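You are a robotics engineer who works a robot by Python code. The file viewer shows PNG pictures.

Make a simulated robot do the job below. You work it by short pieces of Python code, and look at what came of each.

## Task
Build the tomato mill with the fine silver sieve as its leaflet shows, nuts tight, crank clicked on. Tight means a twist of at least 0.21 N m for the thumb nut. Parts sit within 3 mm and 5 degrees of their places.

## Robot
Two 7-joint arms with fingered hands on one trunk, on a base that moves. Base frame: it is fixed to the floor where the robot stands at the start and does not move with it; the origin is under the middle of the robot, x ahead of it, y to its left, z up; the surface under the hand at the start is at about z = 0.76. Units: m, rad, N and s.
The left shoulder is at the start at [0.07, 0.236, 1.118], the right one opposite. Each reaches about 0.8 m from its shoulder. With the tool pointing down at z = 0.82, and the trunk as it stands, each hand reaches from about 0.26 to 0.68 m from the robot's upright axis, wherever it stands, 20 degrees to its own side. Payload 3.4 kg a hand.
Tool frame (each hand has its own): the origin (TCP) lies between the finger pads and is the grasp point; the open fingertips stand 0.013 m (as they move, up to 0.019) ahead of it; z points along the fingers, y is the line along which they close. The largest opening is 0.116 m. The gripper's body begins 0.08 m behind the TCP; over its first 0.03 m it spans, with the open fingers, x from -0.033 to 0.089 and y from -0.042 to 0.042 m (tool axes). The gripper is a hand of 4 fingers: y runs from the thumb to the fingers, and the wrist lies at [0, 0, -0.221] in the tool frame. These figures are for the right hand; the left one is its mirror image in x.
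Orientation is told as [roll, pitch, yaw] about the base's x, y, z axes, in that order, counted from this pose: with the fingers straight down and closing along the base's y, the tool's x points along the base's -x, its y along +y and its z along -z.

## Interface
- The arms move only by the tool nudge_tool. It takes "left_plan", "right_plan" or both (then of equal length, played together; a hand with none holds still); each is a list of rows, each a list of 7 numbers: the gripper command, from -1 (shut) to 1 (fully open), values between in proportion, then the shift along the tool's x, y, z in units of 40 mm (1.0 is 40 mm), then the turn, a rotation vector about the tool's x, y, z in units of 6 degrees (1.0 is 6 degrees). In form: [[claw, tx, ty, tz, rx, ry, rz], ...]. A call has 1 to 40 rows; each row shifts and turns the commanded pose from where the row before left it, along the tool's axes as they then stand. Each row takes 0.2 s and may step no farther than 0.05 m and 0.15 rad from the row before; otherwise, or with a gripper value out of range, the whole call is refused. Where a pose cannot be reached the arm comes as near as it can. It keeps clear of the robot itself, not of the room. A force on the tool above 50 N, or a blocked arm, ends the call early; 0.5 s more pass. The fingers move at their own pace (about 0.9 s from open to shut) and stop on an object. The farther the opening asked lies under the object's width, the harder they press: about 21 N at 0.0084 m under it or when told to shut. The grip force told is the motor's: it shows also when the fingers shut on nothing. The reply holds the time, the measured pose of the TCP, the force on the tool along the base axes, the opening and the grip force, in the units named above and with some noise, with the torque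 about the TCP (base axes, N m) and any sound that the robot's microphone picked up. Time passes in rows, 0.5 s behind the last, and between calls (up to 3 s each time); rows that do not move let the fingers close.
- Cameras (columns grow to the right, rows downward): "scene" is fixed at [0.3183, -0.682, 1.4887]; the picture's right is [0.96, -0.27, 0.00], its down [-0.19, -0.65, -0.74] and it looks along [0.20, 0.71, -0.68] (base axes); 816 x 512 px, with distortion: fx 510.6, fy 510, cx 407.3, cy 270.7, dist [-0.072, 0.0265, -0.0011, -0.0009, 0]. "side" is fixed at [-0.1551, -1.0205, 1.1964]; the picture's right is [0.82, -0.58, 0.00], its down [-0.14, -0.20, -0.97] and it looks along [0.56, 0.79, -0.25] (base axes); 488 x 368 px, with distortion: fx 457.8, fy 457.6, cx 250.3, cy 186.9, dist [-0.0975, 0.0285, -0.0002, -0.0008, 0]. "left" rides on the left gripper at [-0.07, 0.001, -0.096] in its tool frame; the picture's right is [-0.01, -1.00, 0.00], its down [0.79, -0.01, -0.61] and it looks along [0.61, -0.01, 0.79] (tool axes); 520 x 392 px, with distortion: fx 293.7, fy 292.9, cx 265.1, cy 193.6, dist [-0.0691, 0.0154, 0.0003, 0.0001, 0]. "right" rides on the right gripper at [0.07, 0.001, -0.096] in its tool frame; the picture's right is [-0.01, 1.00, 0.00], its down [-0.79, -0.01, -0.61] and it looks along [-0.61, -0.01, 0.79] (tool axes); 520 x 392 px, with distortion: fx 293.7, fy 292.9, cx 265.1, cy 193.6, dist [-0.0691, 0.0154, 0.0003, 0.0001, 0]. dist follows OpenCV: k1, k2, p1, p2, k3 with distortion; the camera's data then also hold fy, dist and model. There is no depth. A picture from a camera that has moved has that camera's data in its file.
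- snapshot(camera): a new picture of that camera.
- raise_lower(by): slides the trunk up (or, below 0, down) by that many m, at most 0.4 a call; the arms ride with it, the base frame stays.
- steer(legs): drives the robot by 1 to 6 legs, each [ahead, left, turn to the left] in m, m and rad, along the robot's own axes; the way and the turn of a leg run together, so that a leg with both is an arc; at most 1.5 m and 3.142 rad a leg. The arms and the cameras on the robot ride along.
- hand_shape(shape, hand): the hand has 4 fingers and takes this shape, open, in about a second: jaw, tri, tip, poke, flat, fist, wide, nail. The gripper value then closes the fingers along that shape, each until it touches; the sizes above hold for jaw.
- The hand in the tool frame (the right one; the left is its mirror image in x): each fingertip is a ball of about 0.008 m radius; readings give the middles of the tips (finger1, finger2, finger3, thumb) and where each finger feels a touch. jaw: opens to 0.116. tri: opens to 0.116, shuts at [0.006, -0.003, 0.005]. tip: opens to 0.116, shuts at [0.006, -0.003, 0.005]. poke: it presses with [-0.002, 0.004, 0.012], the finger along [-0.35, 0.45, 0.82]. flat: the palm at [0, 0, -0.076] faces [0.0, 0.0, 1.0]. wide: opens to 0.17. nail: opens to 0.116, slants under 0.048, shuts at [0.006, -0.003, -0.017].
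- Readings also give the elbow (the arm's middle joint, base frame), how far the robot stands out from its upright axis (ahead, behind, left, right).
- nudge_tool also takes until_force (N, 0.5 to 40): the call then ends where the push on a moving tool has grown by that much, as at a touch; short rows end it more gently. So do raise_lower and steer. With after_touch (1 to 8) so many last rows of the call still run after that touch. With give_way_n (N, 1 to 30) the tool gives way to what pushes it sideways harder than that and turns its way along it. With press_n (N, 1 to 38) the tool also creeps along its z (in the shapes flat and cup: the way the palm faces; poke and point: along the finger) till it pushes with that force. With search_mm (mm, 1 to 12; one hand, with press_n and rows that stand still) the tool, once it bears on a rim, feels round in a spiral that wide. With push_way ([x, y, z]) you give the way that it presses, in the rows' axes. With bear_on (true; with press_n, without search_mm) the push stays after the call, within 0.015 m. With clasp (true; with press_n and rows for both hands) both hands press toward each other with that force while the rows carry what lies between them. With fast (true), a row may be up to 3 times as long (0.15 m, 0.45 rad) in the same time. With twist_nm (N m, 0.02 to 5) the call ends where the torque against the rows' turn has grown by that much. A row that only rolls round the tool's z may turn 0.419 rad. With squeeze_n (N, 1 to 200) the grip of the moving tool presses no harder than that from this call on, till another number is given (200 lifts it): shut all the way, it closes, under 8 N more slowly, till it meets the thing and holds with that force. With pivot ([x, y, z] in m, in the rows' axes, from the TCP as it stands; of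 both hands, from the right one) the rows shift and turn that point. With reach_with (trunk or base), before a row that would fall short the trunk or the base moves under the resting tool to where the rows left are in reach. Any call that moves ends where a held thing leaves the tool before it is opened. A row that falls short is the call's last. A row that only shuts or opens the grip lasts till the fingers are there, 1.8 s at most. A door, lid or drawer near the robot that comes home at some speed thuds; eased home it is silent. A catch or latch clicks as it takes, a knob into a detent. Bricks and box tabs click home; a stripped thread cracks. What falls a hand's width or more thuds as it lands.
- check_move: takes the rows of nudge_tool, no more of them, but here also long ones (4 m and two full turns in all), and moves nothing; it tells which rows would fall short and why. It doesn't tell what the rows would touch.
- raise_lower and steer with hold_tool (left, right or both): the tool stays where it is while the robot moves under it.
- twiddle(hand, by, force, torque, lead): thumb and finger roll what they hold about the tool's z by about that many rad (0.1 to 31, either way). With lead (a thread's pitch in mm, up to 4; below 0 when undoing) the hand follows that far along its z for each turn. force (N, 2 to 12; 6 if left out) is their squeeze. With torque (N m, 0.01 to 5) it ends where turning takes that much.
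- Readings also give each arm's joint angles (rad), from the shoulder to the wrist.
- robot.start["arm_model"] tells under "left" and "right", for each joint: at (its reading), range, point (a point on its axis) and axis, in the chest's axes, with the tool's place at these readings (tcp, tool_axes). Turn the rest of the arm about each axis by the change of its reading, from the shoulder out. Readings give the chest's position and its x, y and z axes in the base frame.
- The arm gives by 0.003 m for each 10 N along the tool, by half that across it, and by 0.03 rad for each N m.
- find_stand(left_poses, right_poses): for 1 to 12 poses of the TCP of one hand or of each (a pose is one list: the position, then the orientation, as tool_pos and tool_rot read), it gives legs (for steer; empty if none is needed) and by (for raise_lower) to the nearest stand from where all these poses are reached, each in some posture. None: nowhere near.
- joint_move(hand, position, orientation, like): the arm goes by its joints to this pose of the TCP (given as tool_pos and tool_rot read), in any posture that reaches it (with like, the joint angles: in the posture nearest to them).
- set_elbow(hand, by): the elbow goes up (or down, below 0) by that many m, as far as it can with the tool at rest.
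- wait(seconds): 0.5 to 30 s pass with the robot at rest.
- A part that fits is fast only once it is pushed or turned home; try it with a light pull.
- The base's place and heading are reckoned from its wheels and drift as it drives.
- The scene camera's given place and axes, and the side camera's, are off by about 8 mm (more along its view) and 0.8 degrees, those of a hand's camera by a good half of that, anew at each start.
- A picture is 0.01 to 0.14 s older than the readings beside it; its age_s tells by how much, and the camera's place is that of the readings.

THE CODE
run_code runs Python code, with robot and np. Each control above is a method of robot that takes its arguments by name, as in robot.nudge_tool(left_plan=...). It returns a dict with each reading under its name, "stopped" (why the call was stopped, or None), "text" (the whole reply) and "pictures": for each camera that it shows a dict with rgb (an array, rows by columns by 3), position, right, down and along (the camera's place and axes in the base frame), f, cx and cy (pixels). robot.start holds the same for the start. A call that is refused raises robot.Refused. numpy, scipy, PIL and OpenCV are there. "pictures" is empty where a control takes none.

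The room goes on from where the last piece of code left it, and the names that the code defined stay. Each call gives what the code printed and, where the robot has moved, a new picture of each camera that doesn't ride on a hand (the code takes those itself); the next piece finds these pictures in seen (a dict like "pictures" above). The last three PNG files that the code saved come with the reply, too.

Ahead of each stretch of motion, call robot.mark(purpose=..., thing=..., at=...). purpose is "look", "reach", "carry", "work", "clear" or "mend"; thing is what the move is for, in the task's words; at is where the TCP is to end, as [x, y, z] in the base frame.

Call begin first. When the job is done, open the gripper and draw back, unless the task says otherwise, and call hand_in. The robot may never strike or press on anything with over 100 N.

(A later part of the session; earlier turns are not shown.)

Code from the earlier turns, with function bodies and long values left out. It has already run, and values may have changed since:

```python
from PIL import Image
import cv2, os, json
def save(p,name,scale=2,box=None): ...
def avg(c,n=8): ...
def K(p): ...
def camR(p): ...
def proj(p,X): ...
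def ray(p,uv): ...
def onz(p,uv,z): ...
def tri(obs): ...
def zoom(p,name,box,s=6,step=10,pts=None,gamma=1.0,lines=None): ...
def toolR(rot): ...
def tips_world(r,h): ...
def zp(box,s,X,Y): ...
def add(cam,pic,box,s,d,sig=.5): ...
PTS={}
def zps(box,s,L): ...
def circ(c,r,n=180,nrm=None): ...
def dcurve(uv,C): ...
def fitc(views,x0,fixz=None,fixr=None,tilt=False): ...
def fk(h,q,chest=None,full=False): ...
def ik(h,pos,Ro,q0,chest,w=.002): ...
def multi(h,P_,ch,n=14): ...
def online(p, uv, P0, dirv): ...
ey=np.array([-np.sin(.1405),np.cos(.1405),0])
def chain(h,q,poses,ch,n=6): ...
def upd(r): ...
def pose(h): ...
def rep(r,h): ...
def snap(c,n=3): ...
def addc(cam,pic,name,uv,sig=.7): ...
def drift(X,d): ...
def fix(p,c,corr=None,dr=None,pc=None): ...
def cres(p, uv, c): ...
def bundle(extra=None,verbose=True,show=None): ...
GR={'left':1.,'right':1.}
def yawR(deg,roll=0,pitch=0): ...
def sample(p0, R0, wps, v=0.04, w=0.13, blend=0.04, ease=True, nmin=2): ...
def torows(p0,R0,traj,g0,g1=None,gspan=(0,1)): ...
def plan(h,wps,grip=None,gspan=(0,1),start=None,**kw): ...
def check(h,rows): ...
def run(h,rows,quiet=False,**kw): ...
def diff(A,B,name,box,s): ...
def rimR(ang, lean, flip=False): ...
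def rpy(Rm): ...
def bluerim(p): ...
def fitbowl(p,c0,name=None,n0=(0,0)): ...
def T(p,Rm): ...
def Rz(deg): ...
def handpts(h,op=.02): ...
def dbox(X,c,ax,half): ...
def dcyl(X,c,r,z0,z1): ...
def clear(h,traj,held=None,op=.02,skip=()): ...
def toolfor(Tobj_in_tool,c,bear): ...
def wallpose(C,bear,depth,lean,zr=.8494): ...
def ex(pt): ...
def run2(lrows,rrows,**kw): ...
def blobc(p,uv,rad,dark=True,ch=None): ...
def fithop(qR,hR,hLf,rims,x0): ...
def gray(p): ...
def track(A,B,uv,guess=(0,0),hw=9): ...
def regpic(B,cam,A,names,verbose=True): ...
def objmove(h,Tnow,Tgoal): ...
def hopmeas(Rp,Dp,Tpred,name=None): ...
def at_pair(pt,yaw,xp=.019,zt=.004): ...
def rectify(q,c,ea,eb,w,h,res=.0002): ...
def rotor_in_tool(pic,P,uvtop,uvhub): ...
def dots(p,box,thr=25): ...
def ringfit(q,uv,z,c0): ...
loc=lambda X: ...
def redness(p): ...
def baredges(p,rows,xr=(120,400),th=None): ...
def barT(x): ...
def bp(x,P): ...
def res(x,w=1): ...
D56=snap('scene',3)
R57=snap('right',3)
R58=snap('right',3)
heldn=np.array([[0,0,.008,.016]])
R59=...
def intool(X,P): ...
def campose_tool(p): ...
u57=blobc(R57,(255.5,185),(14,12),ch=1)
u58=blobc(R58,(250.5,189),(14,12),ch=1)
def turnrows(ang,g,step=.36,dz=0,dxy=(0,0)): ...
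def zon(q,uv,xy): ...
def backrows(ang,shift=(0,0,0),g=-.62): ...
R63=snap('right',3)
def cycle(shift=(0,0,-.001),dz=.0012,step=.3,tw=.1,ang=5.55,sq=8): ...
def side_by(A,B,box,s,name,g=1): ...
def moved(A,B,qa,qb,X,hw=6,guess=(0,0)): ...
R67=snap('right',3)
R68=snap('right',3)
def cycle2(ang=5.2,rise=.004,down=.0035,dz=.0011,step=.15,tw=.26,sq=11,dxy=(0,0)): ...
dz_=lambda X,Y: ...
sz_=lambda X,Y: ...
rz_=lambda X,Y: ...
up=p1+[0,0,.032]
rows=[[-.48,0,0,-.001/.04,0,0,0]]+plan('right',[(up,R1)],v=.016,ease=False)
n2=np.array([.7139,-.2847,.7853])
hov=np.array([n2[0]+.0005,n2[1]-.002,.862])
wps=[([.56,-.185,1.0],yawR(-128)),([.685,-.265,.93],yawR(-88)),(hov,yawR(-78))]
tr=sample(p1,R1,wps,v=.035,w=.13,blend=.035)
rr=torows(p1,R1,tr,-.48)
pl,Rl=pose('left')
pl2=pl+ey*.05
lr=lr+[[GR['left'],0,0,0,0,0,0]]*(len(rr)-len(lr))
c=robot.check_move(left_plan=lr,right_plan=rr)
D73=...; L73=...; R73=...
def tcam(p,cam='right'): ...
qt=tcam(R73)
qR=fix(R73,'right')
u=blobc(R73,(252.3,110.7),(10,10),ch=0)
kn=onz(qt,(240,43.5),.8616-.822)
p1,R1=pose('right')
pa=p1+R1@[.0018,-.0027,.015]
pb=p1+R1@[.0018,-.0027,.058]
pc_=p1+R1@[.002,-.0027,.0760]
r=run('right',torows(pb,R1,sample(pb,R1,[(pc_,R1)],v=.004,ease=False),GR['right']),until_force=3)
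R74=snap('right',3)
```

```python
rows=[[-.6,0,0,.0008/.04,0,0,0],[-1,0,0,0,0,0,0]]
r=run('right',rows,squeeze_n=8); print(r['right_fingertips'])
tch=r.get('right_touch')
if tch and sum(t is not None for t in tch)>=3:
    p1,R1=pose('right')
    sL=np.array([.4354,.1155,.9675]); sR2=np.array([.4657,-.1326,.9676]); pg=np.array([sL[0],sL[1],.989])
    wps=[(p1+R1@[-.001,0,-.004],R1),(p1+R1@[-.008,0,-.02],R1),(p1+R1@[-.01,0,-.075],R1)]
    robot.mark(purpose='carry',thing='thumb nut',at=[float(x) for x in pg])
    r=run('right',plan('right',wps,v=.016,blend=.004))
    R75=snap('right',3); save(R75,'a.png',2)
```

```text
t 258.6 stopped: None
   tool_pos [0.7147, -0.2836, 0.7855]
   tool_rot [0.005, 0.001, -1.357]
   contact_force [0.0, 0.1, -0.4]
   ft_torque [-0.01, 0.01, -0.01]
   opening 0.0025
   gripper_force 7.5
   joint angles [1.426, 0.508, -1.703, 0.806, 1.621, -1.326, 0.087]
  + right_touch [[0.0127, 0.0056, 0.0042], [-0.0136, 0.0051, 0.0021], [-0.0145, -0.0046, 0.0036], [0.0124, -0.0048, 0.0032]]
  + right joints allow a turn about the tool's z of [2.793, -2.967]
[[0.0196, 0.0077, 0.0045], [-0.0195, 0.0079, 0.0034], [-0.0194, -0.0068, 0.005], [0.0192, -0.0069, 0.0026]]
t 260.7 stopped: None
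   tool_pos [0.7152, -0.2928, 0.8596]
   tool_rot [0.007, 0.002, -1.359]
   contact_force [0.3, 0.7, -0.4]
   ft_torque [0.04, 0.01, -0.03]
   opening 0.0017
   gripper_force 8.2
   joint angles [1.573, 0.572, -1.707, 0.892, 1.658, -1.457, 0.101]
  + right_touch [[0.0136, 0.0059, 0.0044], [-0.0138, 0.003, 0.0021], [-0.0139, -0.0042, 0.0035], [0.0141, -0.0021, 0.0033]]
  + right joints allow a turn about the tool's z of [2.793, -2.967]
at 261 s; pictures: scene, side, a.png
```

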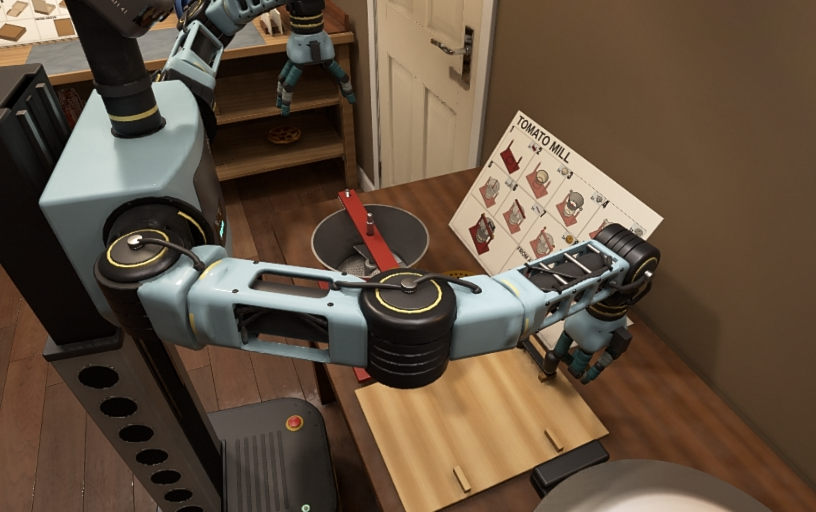

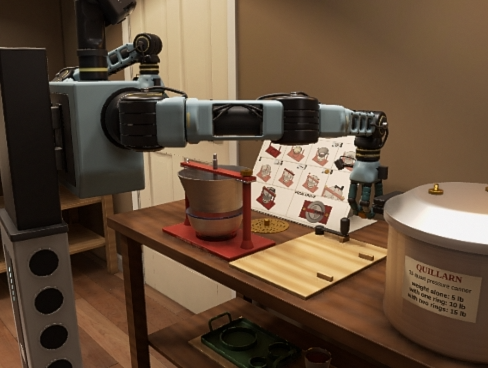

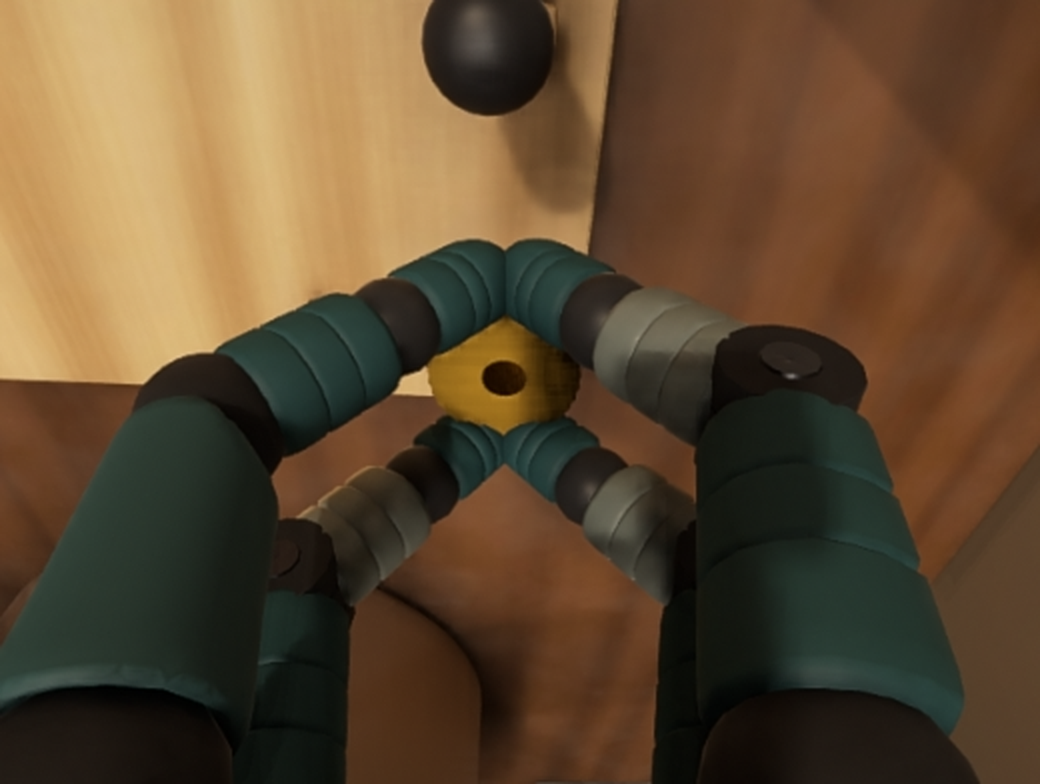

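```python
qL=fix(L73,'left'); qd=fix(D73,'scene')
uD,_=track(D56,D73,proj(qd,PTS['sL'])[0],(1,2),4); zoom(L73,'a.png',(235,235,290,385),7,10,pts=proj(qL,np.array([sL,sR2,[.4505,-.0085,.995]])))
print(uD,onz(qd,uD,.9675))
PTS['sL']=sL.copy(); PTS['sR']=sR2.copy()
p1,R1=pose('right'); pg=np.array([sL[0],sL[1],.989])
wps=[([.69,-.255,.94],yawR(-45)),([.59,-.04,1.02],yawR(50)),([.49,.085,1.02],yawR(130)),([sL[0]+.006,sL[1],1.008],yawR(160)),(pg,yawR(168))]
tr=sample(p1,R1,wps,v=.03,w=.135,blend=.03); clear('right',tr,heldn,.002)
rows=torows(p1,R1,tr,-1); print(len(rows),max(np.linalg.norm(x[4:]) for x in rows)*np.radians(6))
c=robot.check_move(right_plan=rows); print(c['text'][:500])
```

```text
[346.1793 189.7123] [0.4353 0.1156 0.9675]
clear {'postL': (-0.003, 33), 'postR': (0.116, 14), 'leaflet': (0.089, 0), 'hopper': (0.016, 33), 'cooker': (0.115, 0), 'rotor': (0.053, 24)}
34 0.13326723809240468
every row is in reach
right fingertips at the last pose, as now bent (base frame): [[0.454, 0.105, 0.986], [0.417, 0.114, 0.988], [0.419, 0.125, 0.986], [0.456, 0.116, 0.987]]
at 261 s; pictures: scene, side, a.png
```

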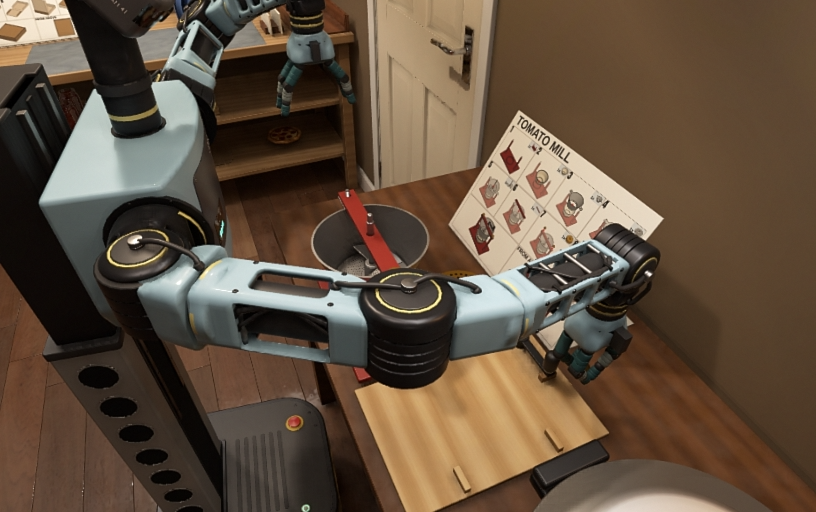

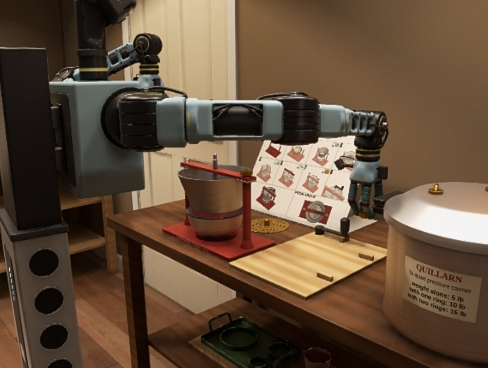

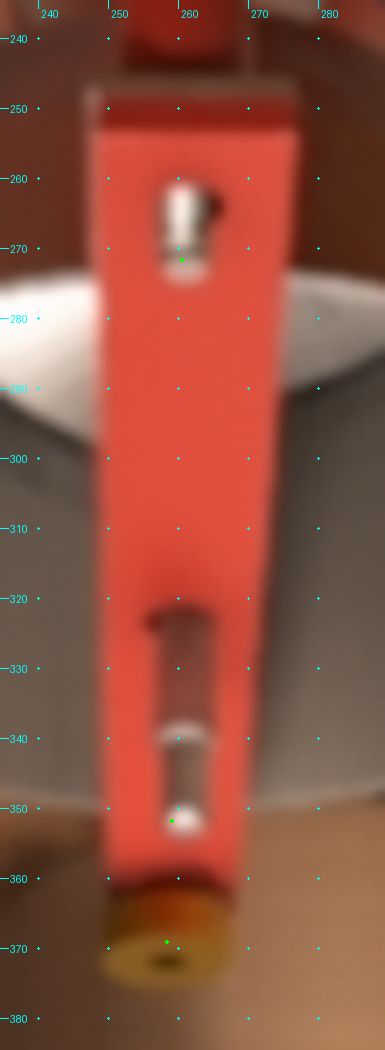

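```python
robot.mark(purpose='carry',thing='thumb nut',at=[float(x) for x in pg])
r=run('right',rows); print(r['right_fingertips'])
R76=snap('right',3); L76=snap('left',3); D76=snap('scene',3); S76=snap('side',3)
save(R76,'a.png',2); zoom(L76,'b.png',(225,240,300,320),12,10,gamma=.7); zoom(S76,'c.png',(165,135,215,180),18,10,gamma=.6)
```

```text
t 268.0 stopped: None
   tool_pos [0.4374, 0.116, 0.9898]
   tool_rot [-0.002, -0.003, 2.93]
   contact_force [0.3, -0.2, -0.5]
   ft_torque [0.02, 0.01, 0.01]
   opening 0.0016
   gripper_force 7.7
   joint angles [1.714, -0.077, -1.412, 1.58, 1.714, -1.714, -2.827]
  + right_touch [[0.014, 0.004, 0.0035], [-0.0131, 0.0027, 0.0018], [-0.0143, -0.0038, 0.0036], [0.0141, -0.0028, 0.0025]]
  + right joints allow a turn about the tool's z of [6.283, -0.175]
[[0.0193, 0.0065, 0.0035], [-0.0193, 0.0037, 0.0015], [-0.0199, -0.0069, 0.004], [0.0192, -0.0048, 0.0026]]
at 268 s; pictures: scene, side, a.png, b.png, c.png
```

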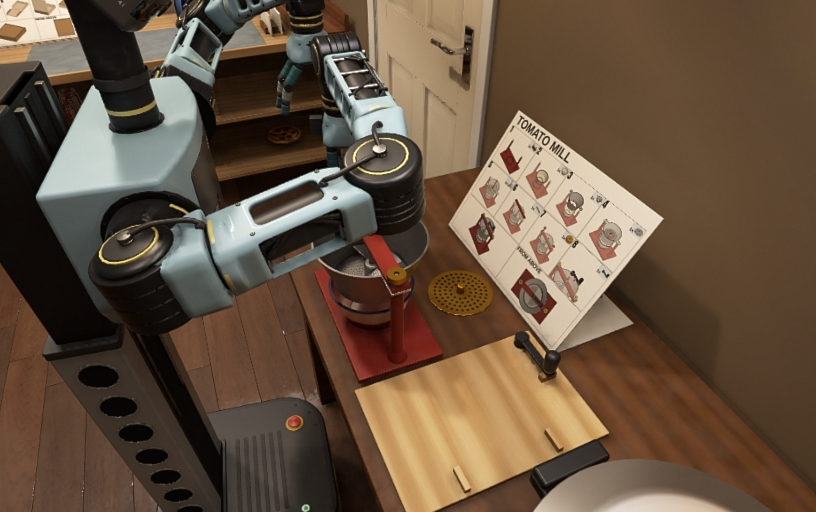

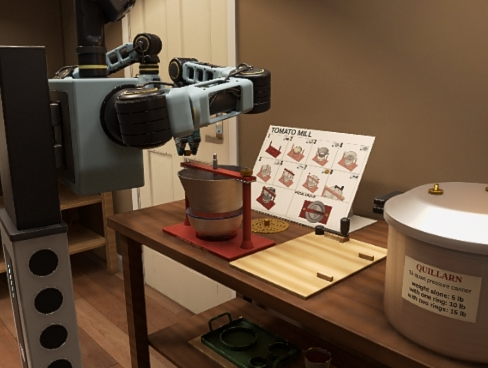

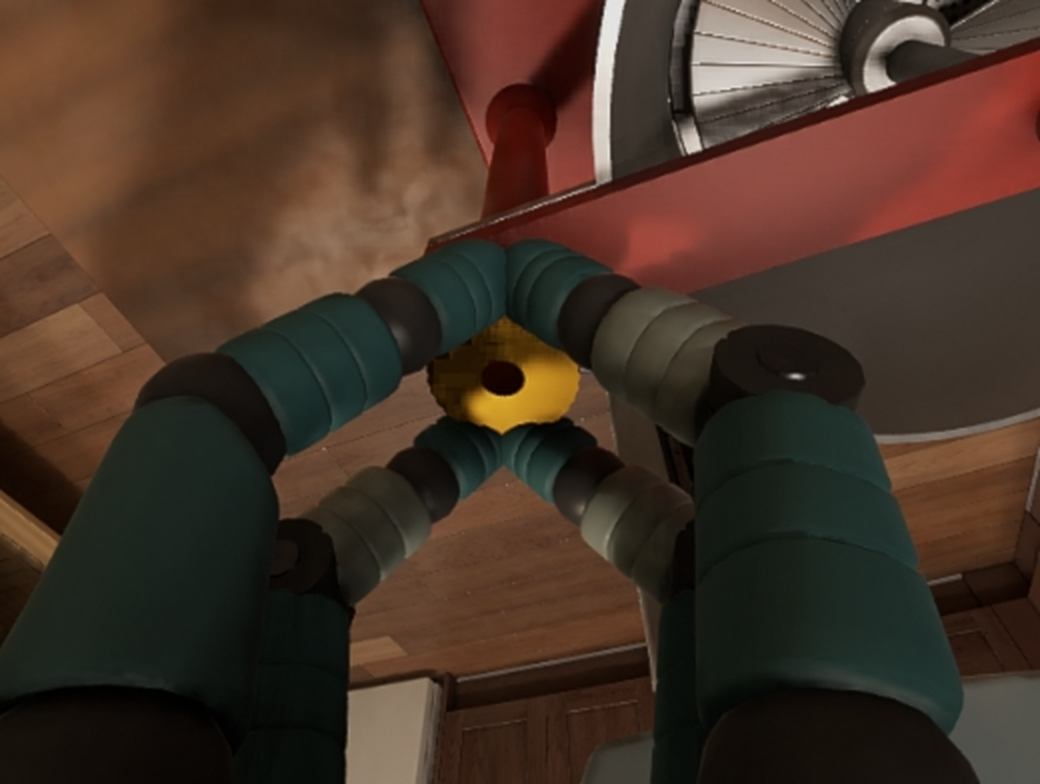

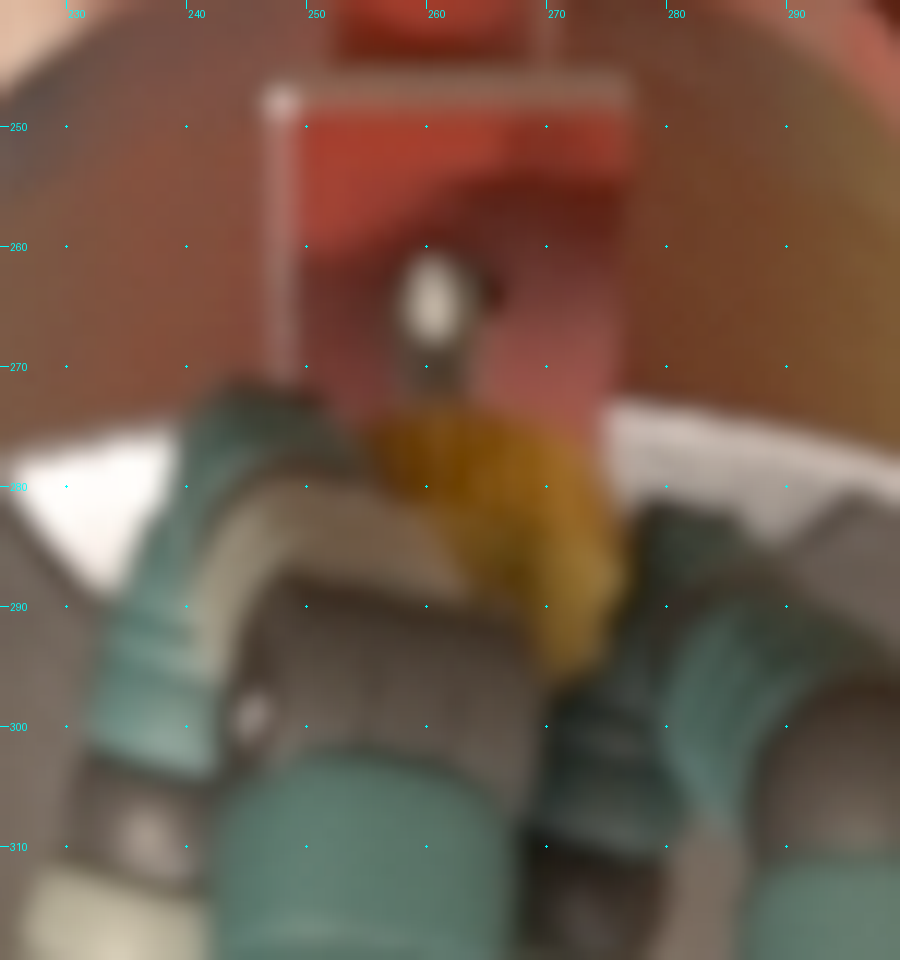

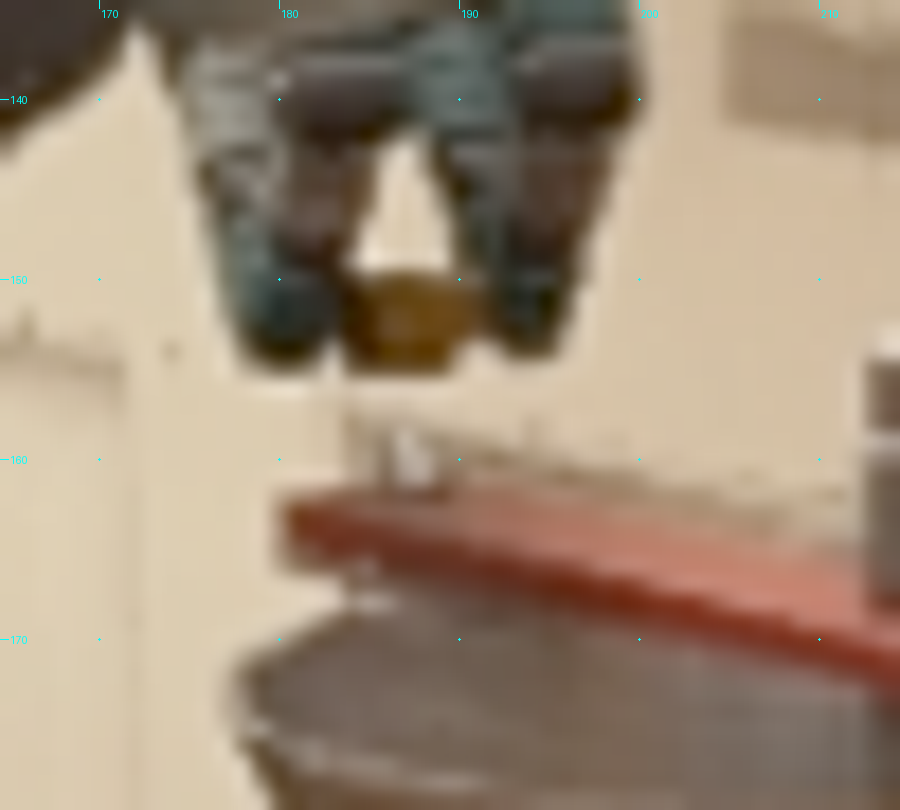

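```python
qR=fix(R76,'right'); P76=pose('right'); qt=tcam(R76)
u=blobc(R76,(251.3,189),(14,12),ch=0); print(u,onz(qt,u,.0015))
X=onz(qR,u,P76[0][2]-.0015).ravel(); print(X,X-sL,intool(qR['position'],P76),qt['position'])
qL=regpic(L76,'left',L73,['gp',[.355,.128,.772],[.511,.148,.772],'bFL',[.435,.133,.947]]); qS=fix(S76,'side')
e1=np.array([np.cos(np.radians(96.9)),np.sin(np.radians(96.9)),0]); e2=np.array([e1[1],-e1[0],0])
# bar corner (+x,+y) from the left and scene pictures
cL=onz(fix(L73,'left'),zp((235,235),7,299,133),.955).ravel(); sLl=onz(fix(L73,'left'),zp((235,235),7,185,268),.9675).ravel(); print('corner rel. stud',(cL-sLl)@e2,(cL-sLl)@e1)
C=[sL*[1,1,0]+e2*.0162+e1*.015+[0,0,z] for z in (.955,.947)]
zoom(R76,'a.png',(195,30,330,230),5,10,lines=[proj(qR,np.array([C[0]-e2*.03,C[0],C[0]-e1*.1])),proj(qR,np.array([C[1]-e2*.03,C[1],C[1]-e1*.1])),proj(qR,circ([*sL[:2],.772],.0165,40)),proj(qR,circ(X,.015,40))],gamma=.6)
zoom(L76,'b.png',(235,250,290,305),16,10,pts=np.r_[proj(qL,circ(X,.015,40)),proj(qL,circ(X-[0,0,.011],.015,40)),proj(qL,circ(sL,.004,12)),proj(qL,circ(sL-[0,0,.0125],.004,12))],gamma=.7)
zoom(S76,'c.png',(172,142,202,168),30,10,pts=np.r_[proj(qS,circ(X,.015,40)),proj(qS,circ(X-[0,0,.015],.009,40)),proj(qS,circ(sL,.004,12))],gamma=.6)
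```

```text
[248.5476 187.1528] [ 0.0004 -0.0017  0.0015]
[0.4364 0.1181 0.9883] [0.001  0.0026 0.0208] [ 0.0665  0.0057 -0.0932] [ 0.0675  0.006  -0.0915]
reg 4 [-0.0002 -0.     -0.0003  0.0001  0.      0.    ] 0.28
corner rel. stud 0.01678274768299095 0.016171740842308036
at 268 s; pictures: a.png, b.png, c.png
```

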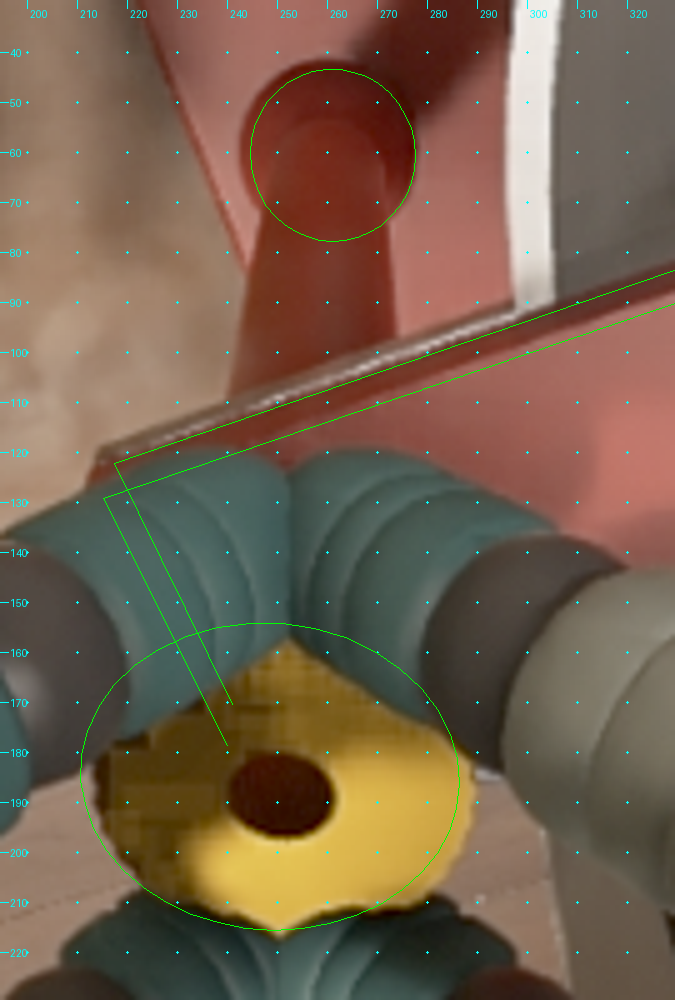

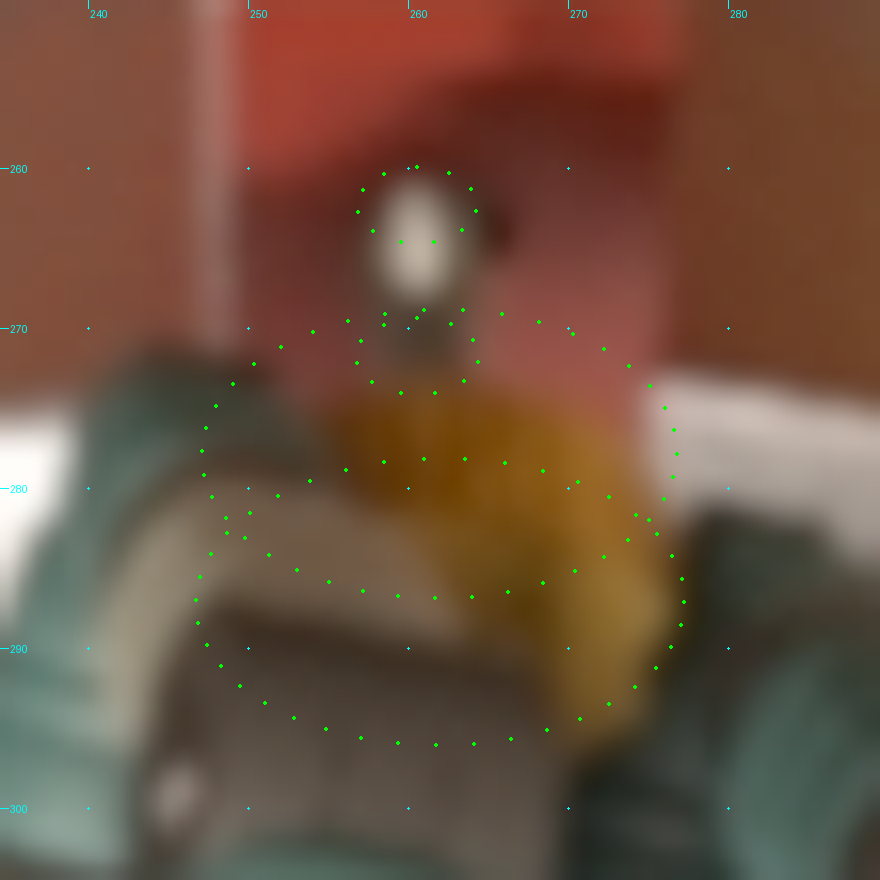

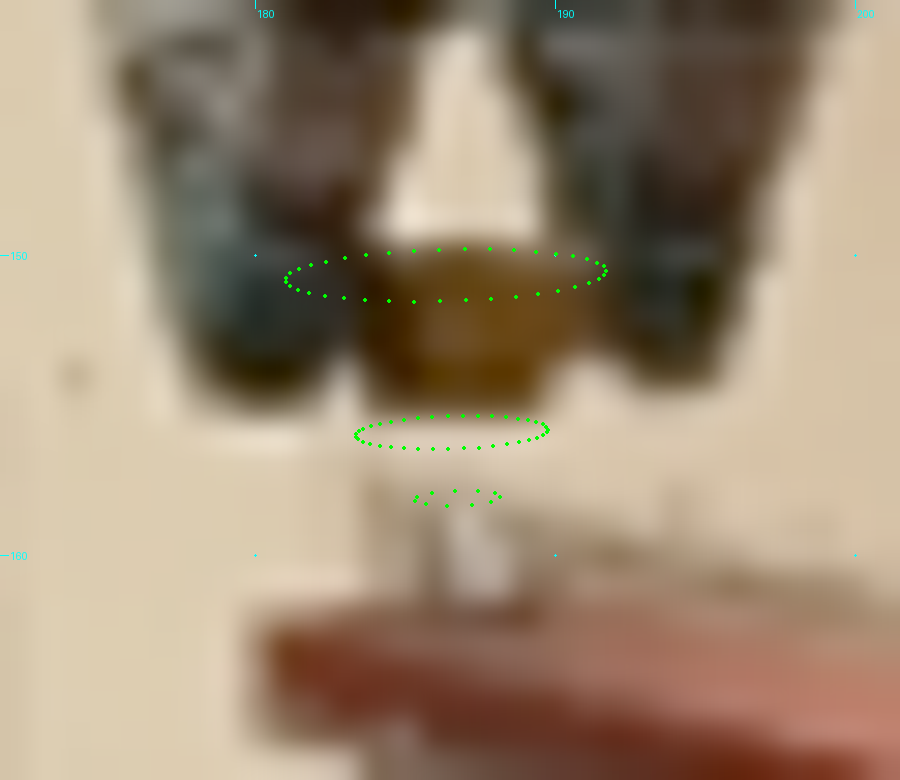

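```python
from scipy.ndimage import map_coordinates
def holeedge(p,c,ch=1,rr=(5,15)):
    g=p['rgb'][...,ch].astype(float); P=[]
    for a in np.linspace(0,2*np.pi,48,endpoint=False):
        t=np.linspace(*rr,61); U=c[0]+t*np.cos(a); V=c[1]+t*np.sin(a)*.8
        v=map_coordinates(g,[V,U],order=3); lo=v[:8].mean(); hi=v[-8:].mean(); i=np.argmax(v>(lo+hi)/2); P.append((U[i],V[i]))
    return np.array(P)
ims=[]
for nm,p_,c in (('59',R59,(248.2,188.8)),('58',R58,(250.5,188.5)),('75',R75,(251.7,188.8)),('76',R76,(250.8,188.5))):
    E=holeedge(p_,c); q=tcam(p_)
    x,e=fitc([(q,E)],[0,0,.001,.0042],fixz=.001,tilt=True); print(nm,x[:4].round(4),np.degrees(x[4:]).round(1),e,cv2.fitEllipse(E.astype(np.float32)))
    zoom(p_,'t.png',(205,150,300,225),4.5,0,gamma=.6,pts=E); ims.append(Image.open('t.png').copy())
W=Image.new('RGB',(ims[0].width*4,ims[0].height)); [W.paste(im,(i*ims[0].width,0)) for i,im in enumerate(ims)]; W.save('t.png')
```

```text
59 [-0.0001 -0.0019  0.001   0.0043] [-0.4 -0.5] 0.1 ((247.97618103027344, 188.69029235839844), (17.959070205688477, 22.25357437133789), 95.1617660522461)
58 [-0.0001 -0.0011  0.001   0.0044] [0.1 1.3] 0.19 ((249.94859313964844, 188.61972045898438), (17.716796875, 22.413257598876953), 93.35840606689453)
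75 [-0.0002 -0.0005  0.001   0.0043] [-2.   0.5] 0.12 ((251.4091033935547, 188.71701049804688), (17.506107330322266, 22.02446937561035), 96.42076873779297)
76 [-0.0001 -0.0008  0.001   0.0043] [-2.7 -0.2] 0.22 ((250.8046112060547, 188.64370727539062), (17.72287368774414, 22.064552307128906), 99.44995880126953)
at 268 s; pictures: t.png
```

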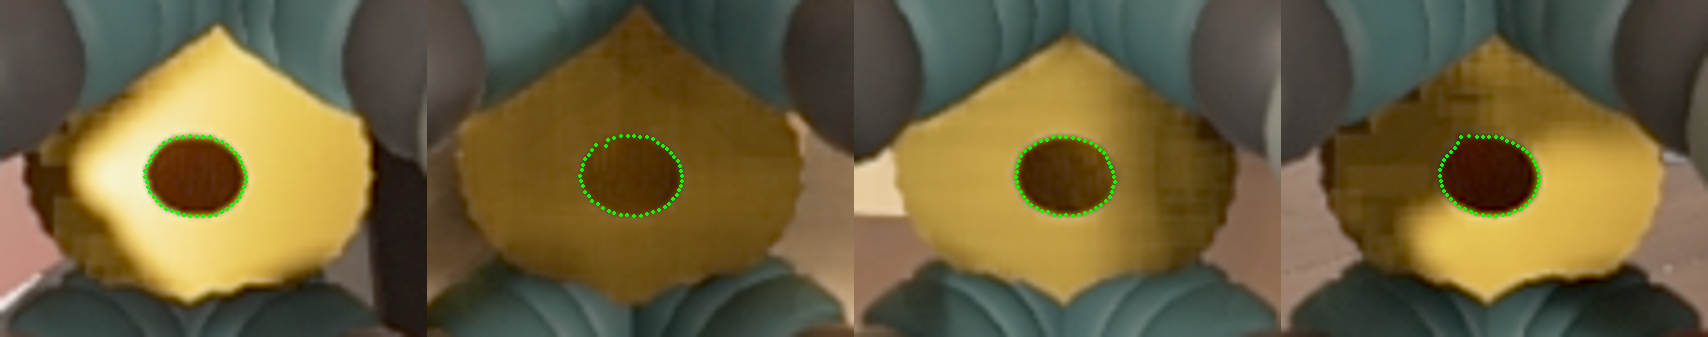

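```python
p1,R1=pose('right')
d=np.array([-.0007,-.0015,0]); pa=p1+d+[0,0,-.003]; pb=p1+d+[0,0,-.018]
robot.mark(purpose='carry',thing='thumb nut',at=[float(sL[0]),float(sL[1]),.975])
rows=plan('right',[(pa,R1)],v=.003,ease=False)+plan('right',[(pb,R1)],start=(pa,R1),v=.0016,ease=False); print(len(rows))
r=run('right',rows,until_force=2.5); print(r['right_fingertips'])
R77=snap('right',3); L77=snap('left',3); S77=snap('side',3)
zoom(R77,'a.png',(190,70,310,230),6,10,gamma=.6); zoom(L77,'b.png',(235,240,290,305),14,10,gamma=.7); zoom(S77,'c.png',(172,142,202,168),30,10,gamma=.6)
```

```text
12
t 270.0 stopped: stopped in row 8 (right hand): the force on the tool changed by as much as was asked; the commanded pose now lies on the row's line, as far along as the tool got
   tool_pos [0.435, 0.113, 0.983]
   tool_rot [-0.002, -0.003, 2.93]
   contact_force [0.2, -0.4, -0.9]
   ft_torque [0.0, 0.03, -0.02]
   opening 0.0014
   gripper_force 8.2
   joint angles [1.698, -0.068, -1.421, 1.597, 1.702, -1.703, -2.82]
  + right_touch [[0.0144, 0.0039, 0.0025], [-0.0138, 0.0034, 0.0014], [-0.0137, -0.0041, 0.0044], [0.0141, -0.0032, 0.0026]]
  + right joints allow a turn about the tool's z of [6.283, -0.175]
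  + stopped in row 8 (right hand) the force on the tool changed by as much as was asked; the commanded pose now lies on the row's line, as far along as the tool got
[[0.0193, 0.0065, 0.0035], [-0.0193, 0.0037, 0.0015], [-0.0199, -0.0069, 0.004], [0.0198, -0.004, 0.0023]]
at 270 s; pictures: scene, side, a.png, b.png, c.png
```

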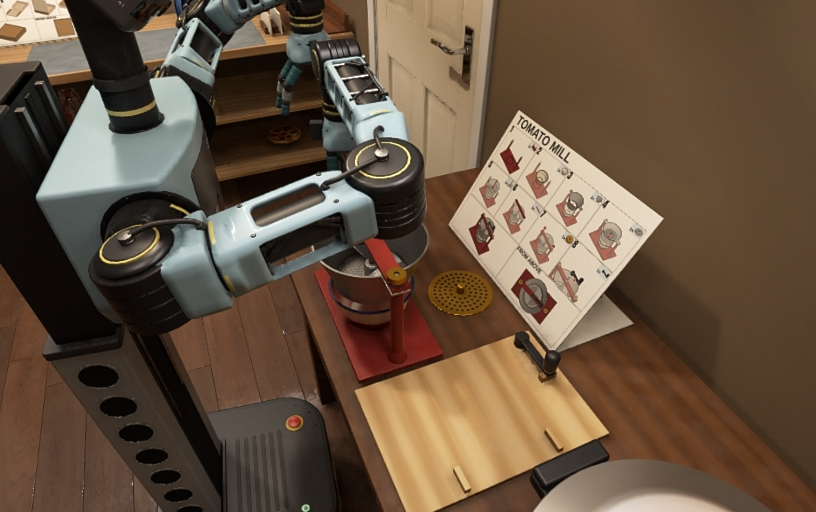

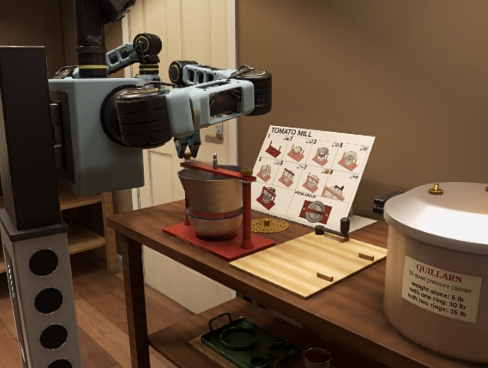

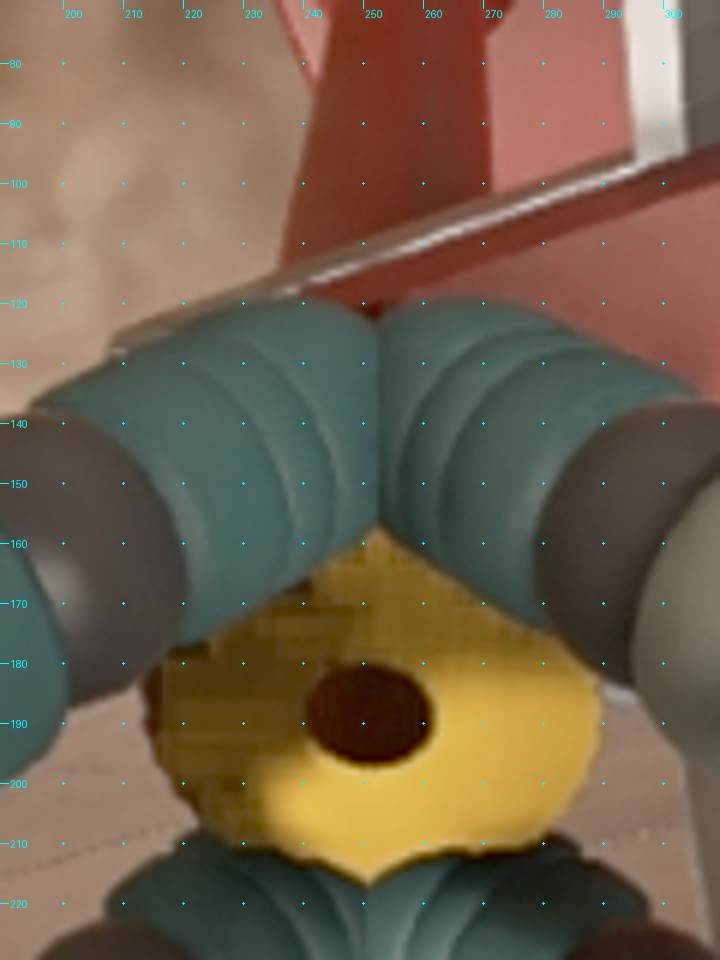

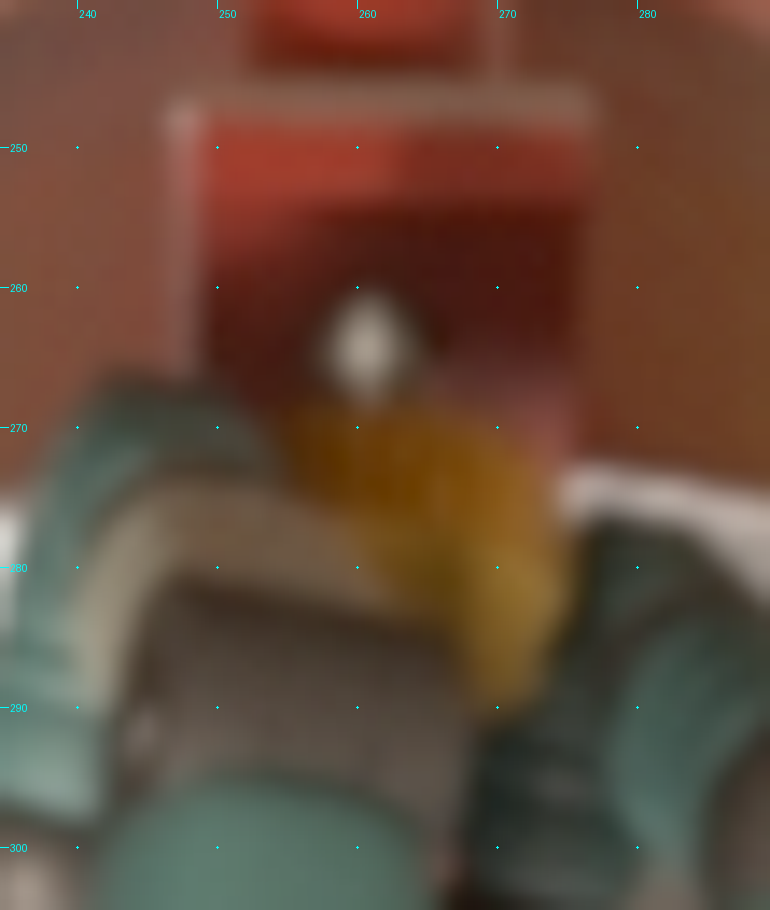

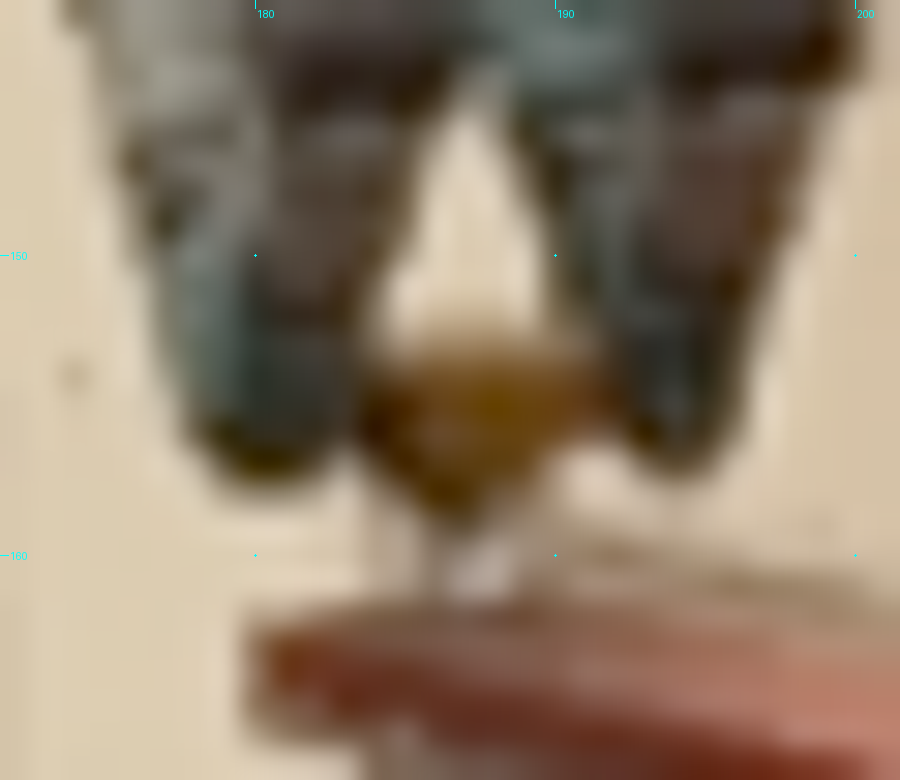

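```python
rows=[[-1,0,-.0011/.04,-.0004/.04,0,0,0]]+[[-1,0,0,.0015/.04,0,0,0]]*8
r=run('right',rows,until_force=3); print(r['right_fingertips'])
R78=snap('right',3); L78=snap('left',3); S78=snap('side',3)
zoom(R78,'a.png',(190,70,310,230),6,10,gamma=.6); zoom(L78,'b.png',(235,240,290,305),14,10,gamma=.7); zoom(S78,'c.png',(172,142,202,168),30,10,gamma=.6)
```

```text
t 272.2 stopped: stopped in row 9 (right hand): the force on the tool changed by as much as was asked; the commanded pose now lies on the row's line, as far along as the tool got
   tool_pos [0.4355, 0.1158, 0.9758]
   tool_rot [-0.002, -0.003, 2.931]
   contact_force [-1.4, -0.2, -1.0]
   ft_torque [0.01, 0.02, 0.01]
   opening 0.0013
   gripper_force 8.0
   joint angles [1.686, -0.07, -1.433, 1.595, 1.689, -1.693, -2.822]
  + right_touch [[0.015, 0.004, 0.0034], [-0.0134, 0.0031, 0.0019], [-0.0141, -0.004, 0.0041], [0.0149, -0.0028, 0.0019]]
  + right joints allow a turn about the tool's z of [6.109, -0.175]
  + stopped in row 9 (right hand) the force on the tool changed by as much as was asked; the commanded pose now lies on the row's line, as far along as the tool got
[[0.0193, 0.0065, 0.0035], [-0.0193, 0.0037, 0.0015], [-0.0199, -0.0069, 0.004], [0.0198, -0.004, 0.0023]]
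at 273 s; pictures: scene, side, a.png, b.png, c.png
```

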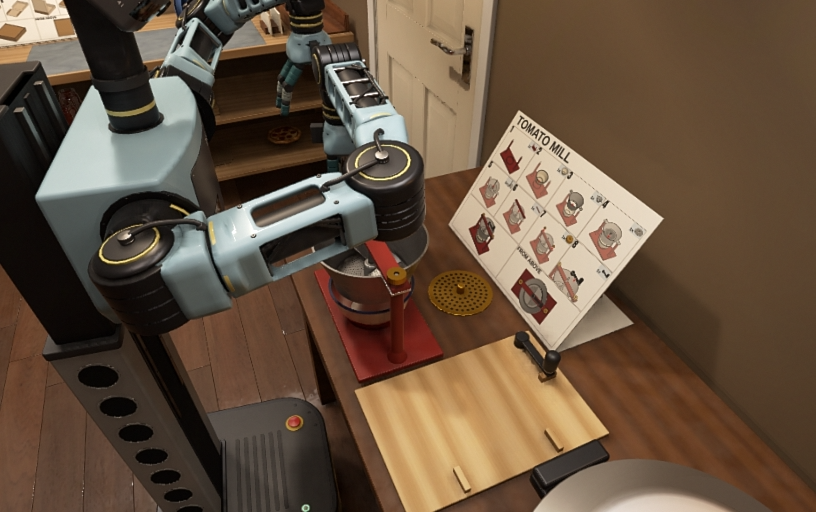

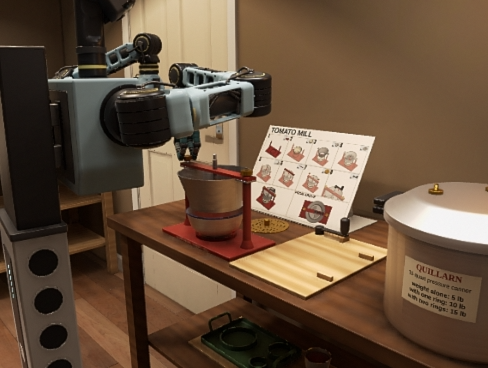

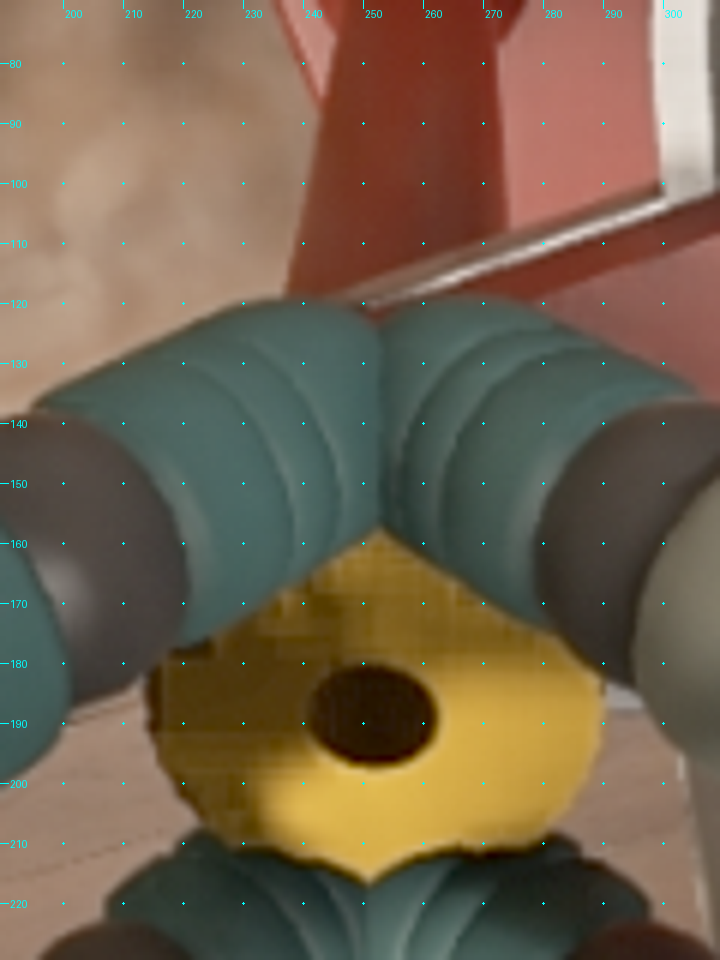

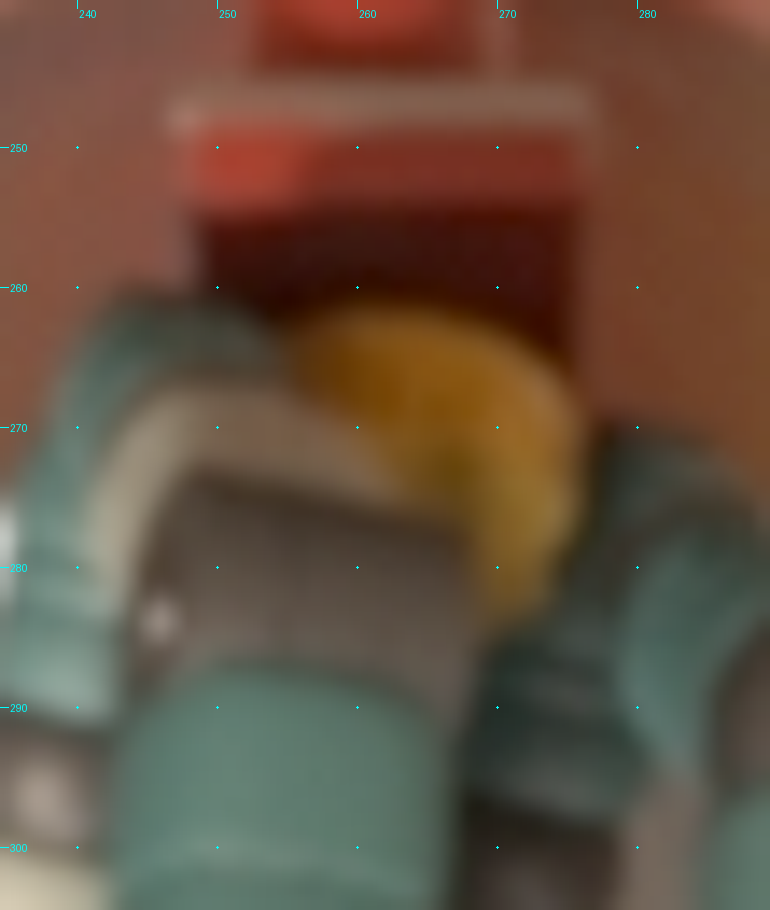

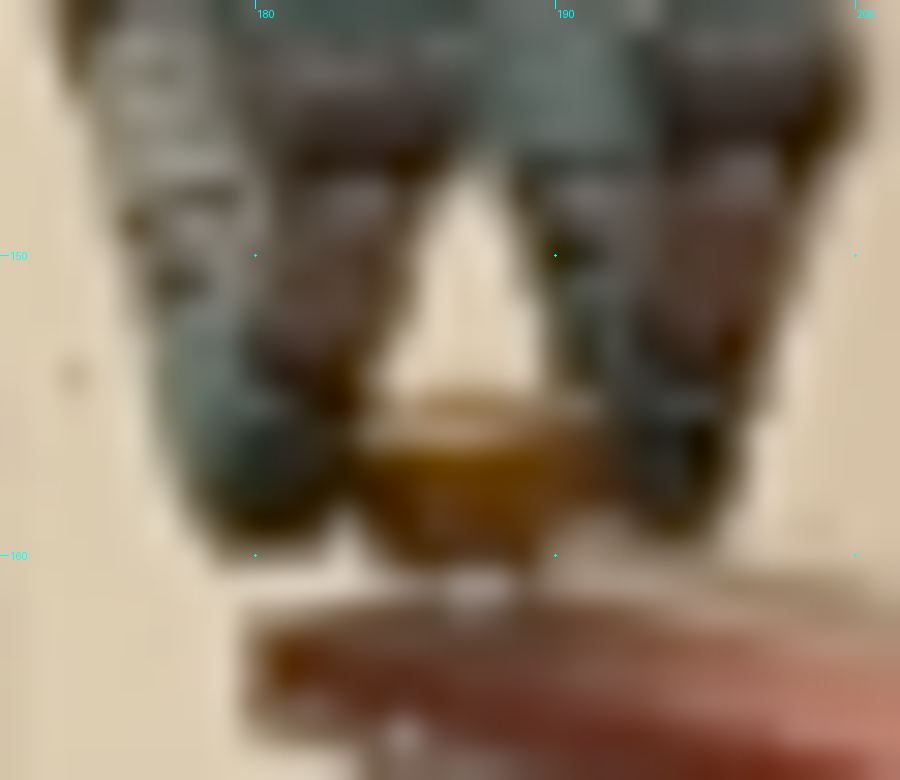

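```python
robot.mark(purpose='work',thing='thumb nut',at=[float(sL[0]),float(sL[1]),.971])
rows=turnrows(5.6,-1,step=.34); p1,R1=pose('right'); d=R1.T@np.array([-.0003,0,0])/.04; rows[0][1]+=float(d[0]); rows[0][2]+=float(d[1])
r=run('right',rows,pivot=[0,-.0002,0],press_n=2,twist_nm=.13); print(r['right_fingertips'])
R79=snap('right',3); L79=snap('left',3)
zoom(R79,'a.png',(190,70,310,230),6,10,gamma=.6); side_by(L78,L79,(190,140,330,392),4,'t.png')
```

```text
t 277.5 stopped: None
   tool_pos [0.436, 0.1156, 0.9745]
   tool_rot [0.002, 0.0, -2.664]
   contact_force [1.1, -0.1, 1.3]
   ft_torque [0.01, -0.03, 0.02]
   opening 0.0014
   gripper_force 8.3
   joint angles [1.772, -0.063, -1.506, 1.597, 1.77, -1.614, 2.763]
  + right_touch [[0.0139, 0.0037, 0.0025], [-0.0145, 0.0027, 0.0023], [-0.0144, -0.0036, 0.0033], [0.0146, -0.0032, 0.0023]]
  + right joints allow a turn about the tool's z of [0.175, -5.76]
[[0.0193, 0.0045, 0.0029], [-0.0193, 0.0037, 0.0015], [-0.0196, -0.0047, 0.0039], [0.0198, -0.004, 0.0023]]
at 278 s; pictures: scene, side, a.png, t.png
```

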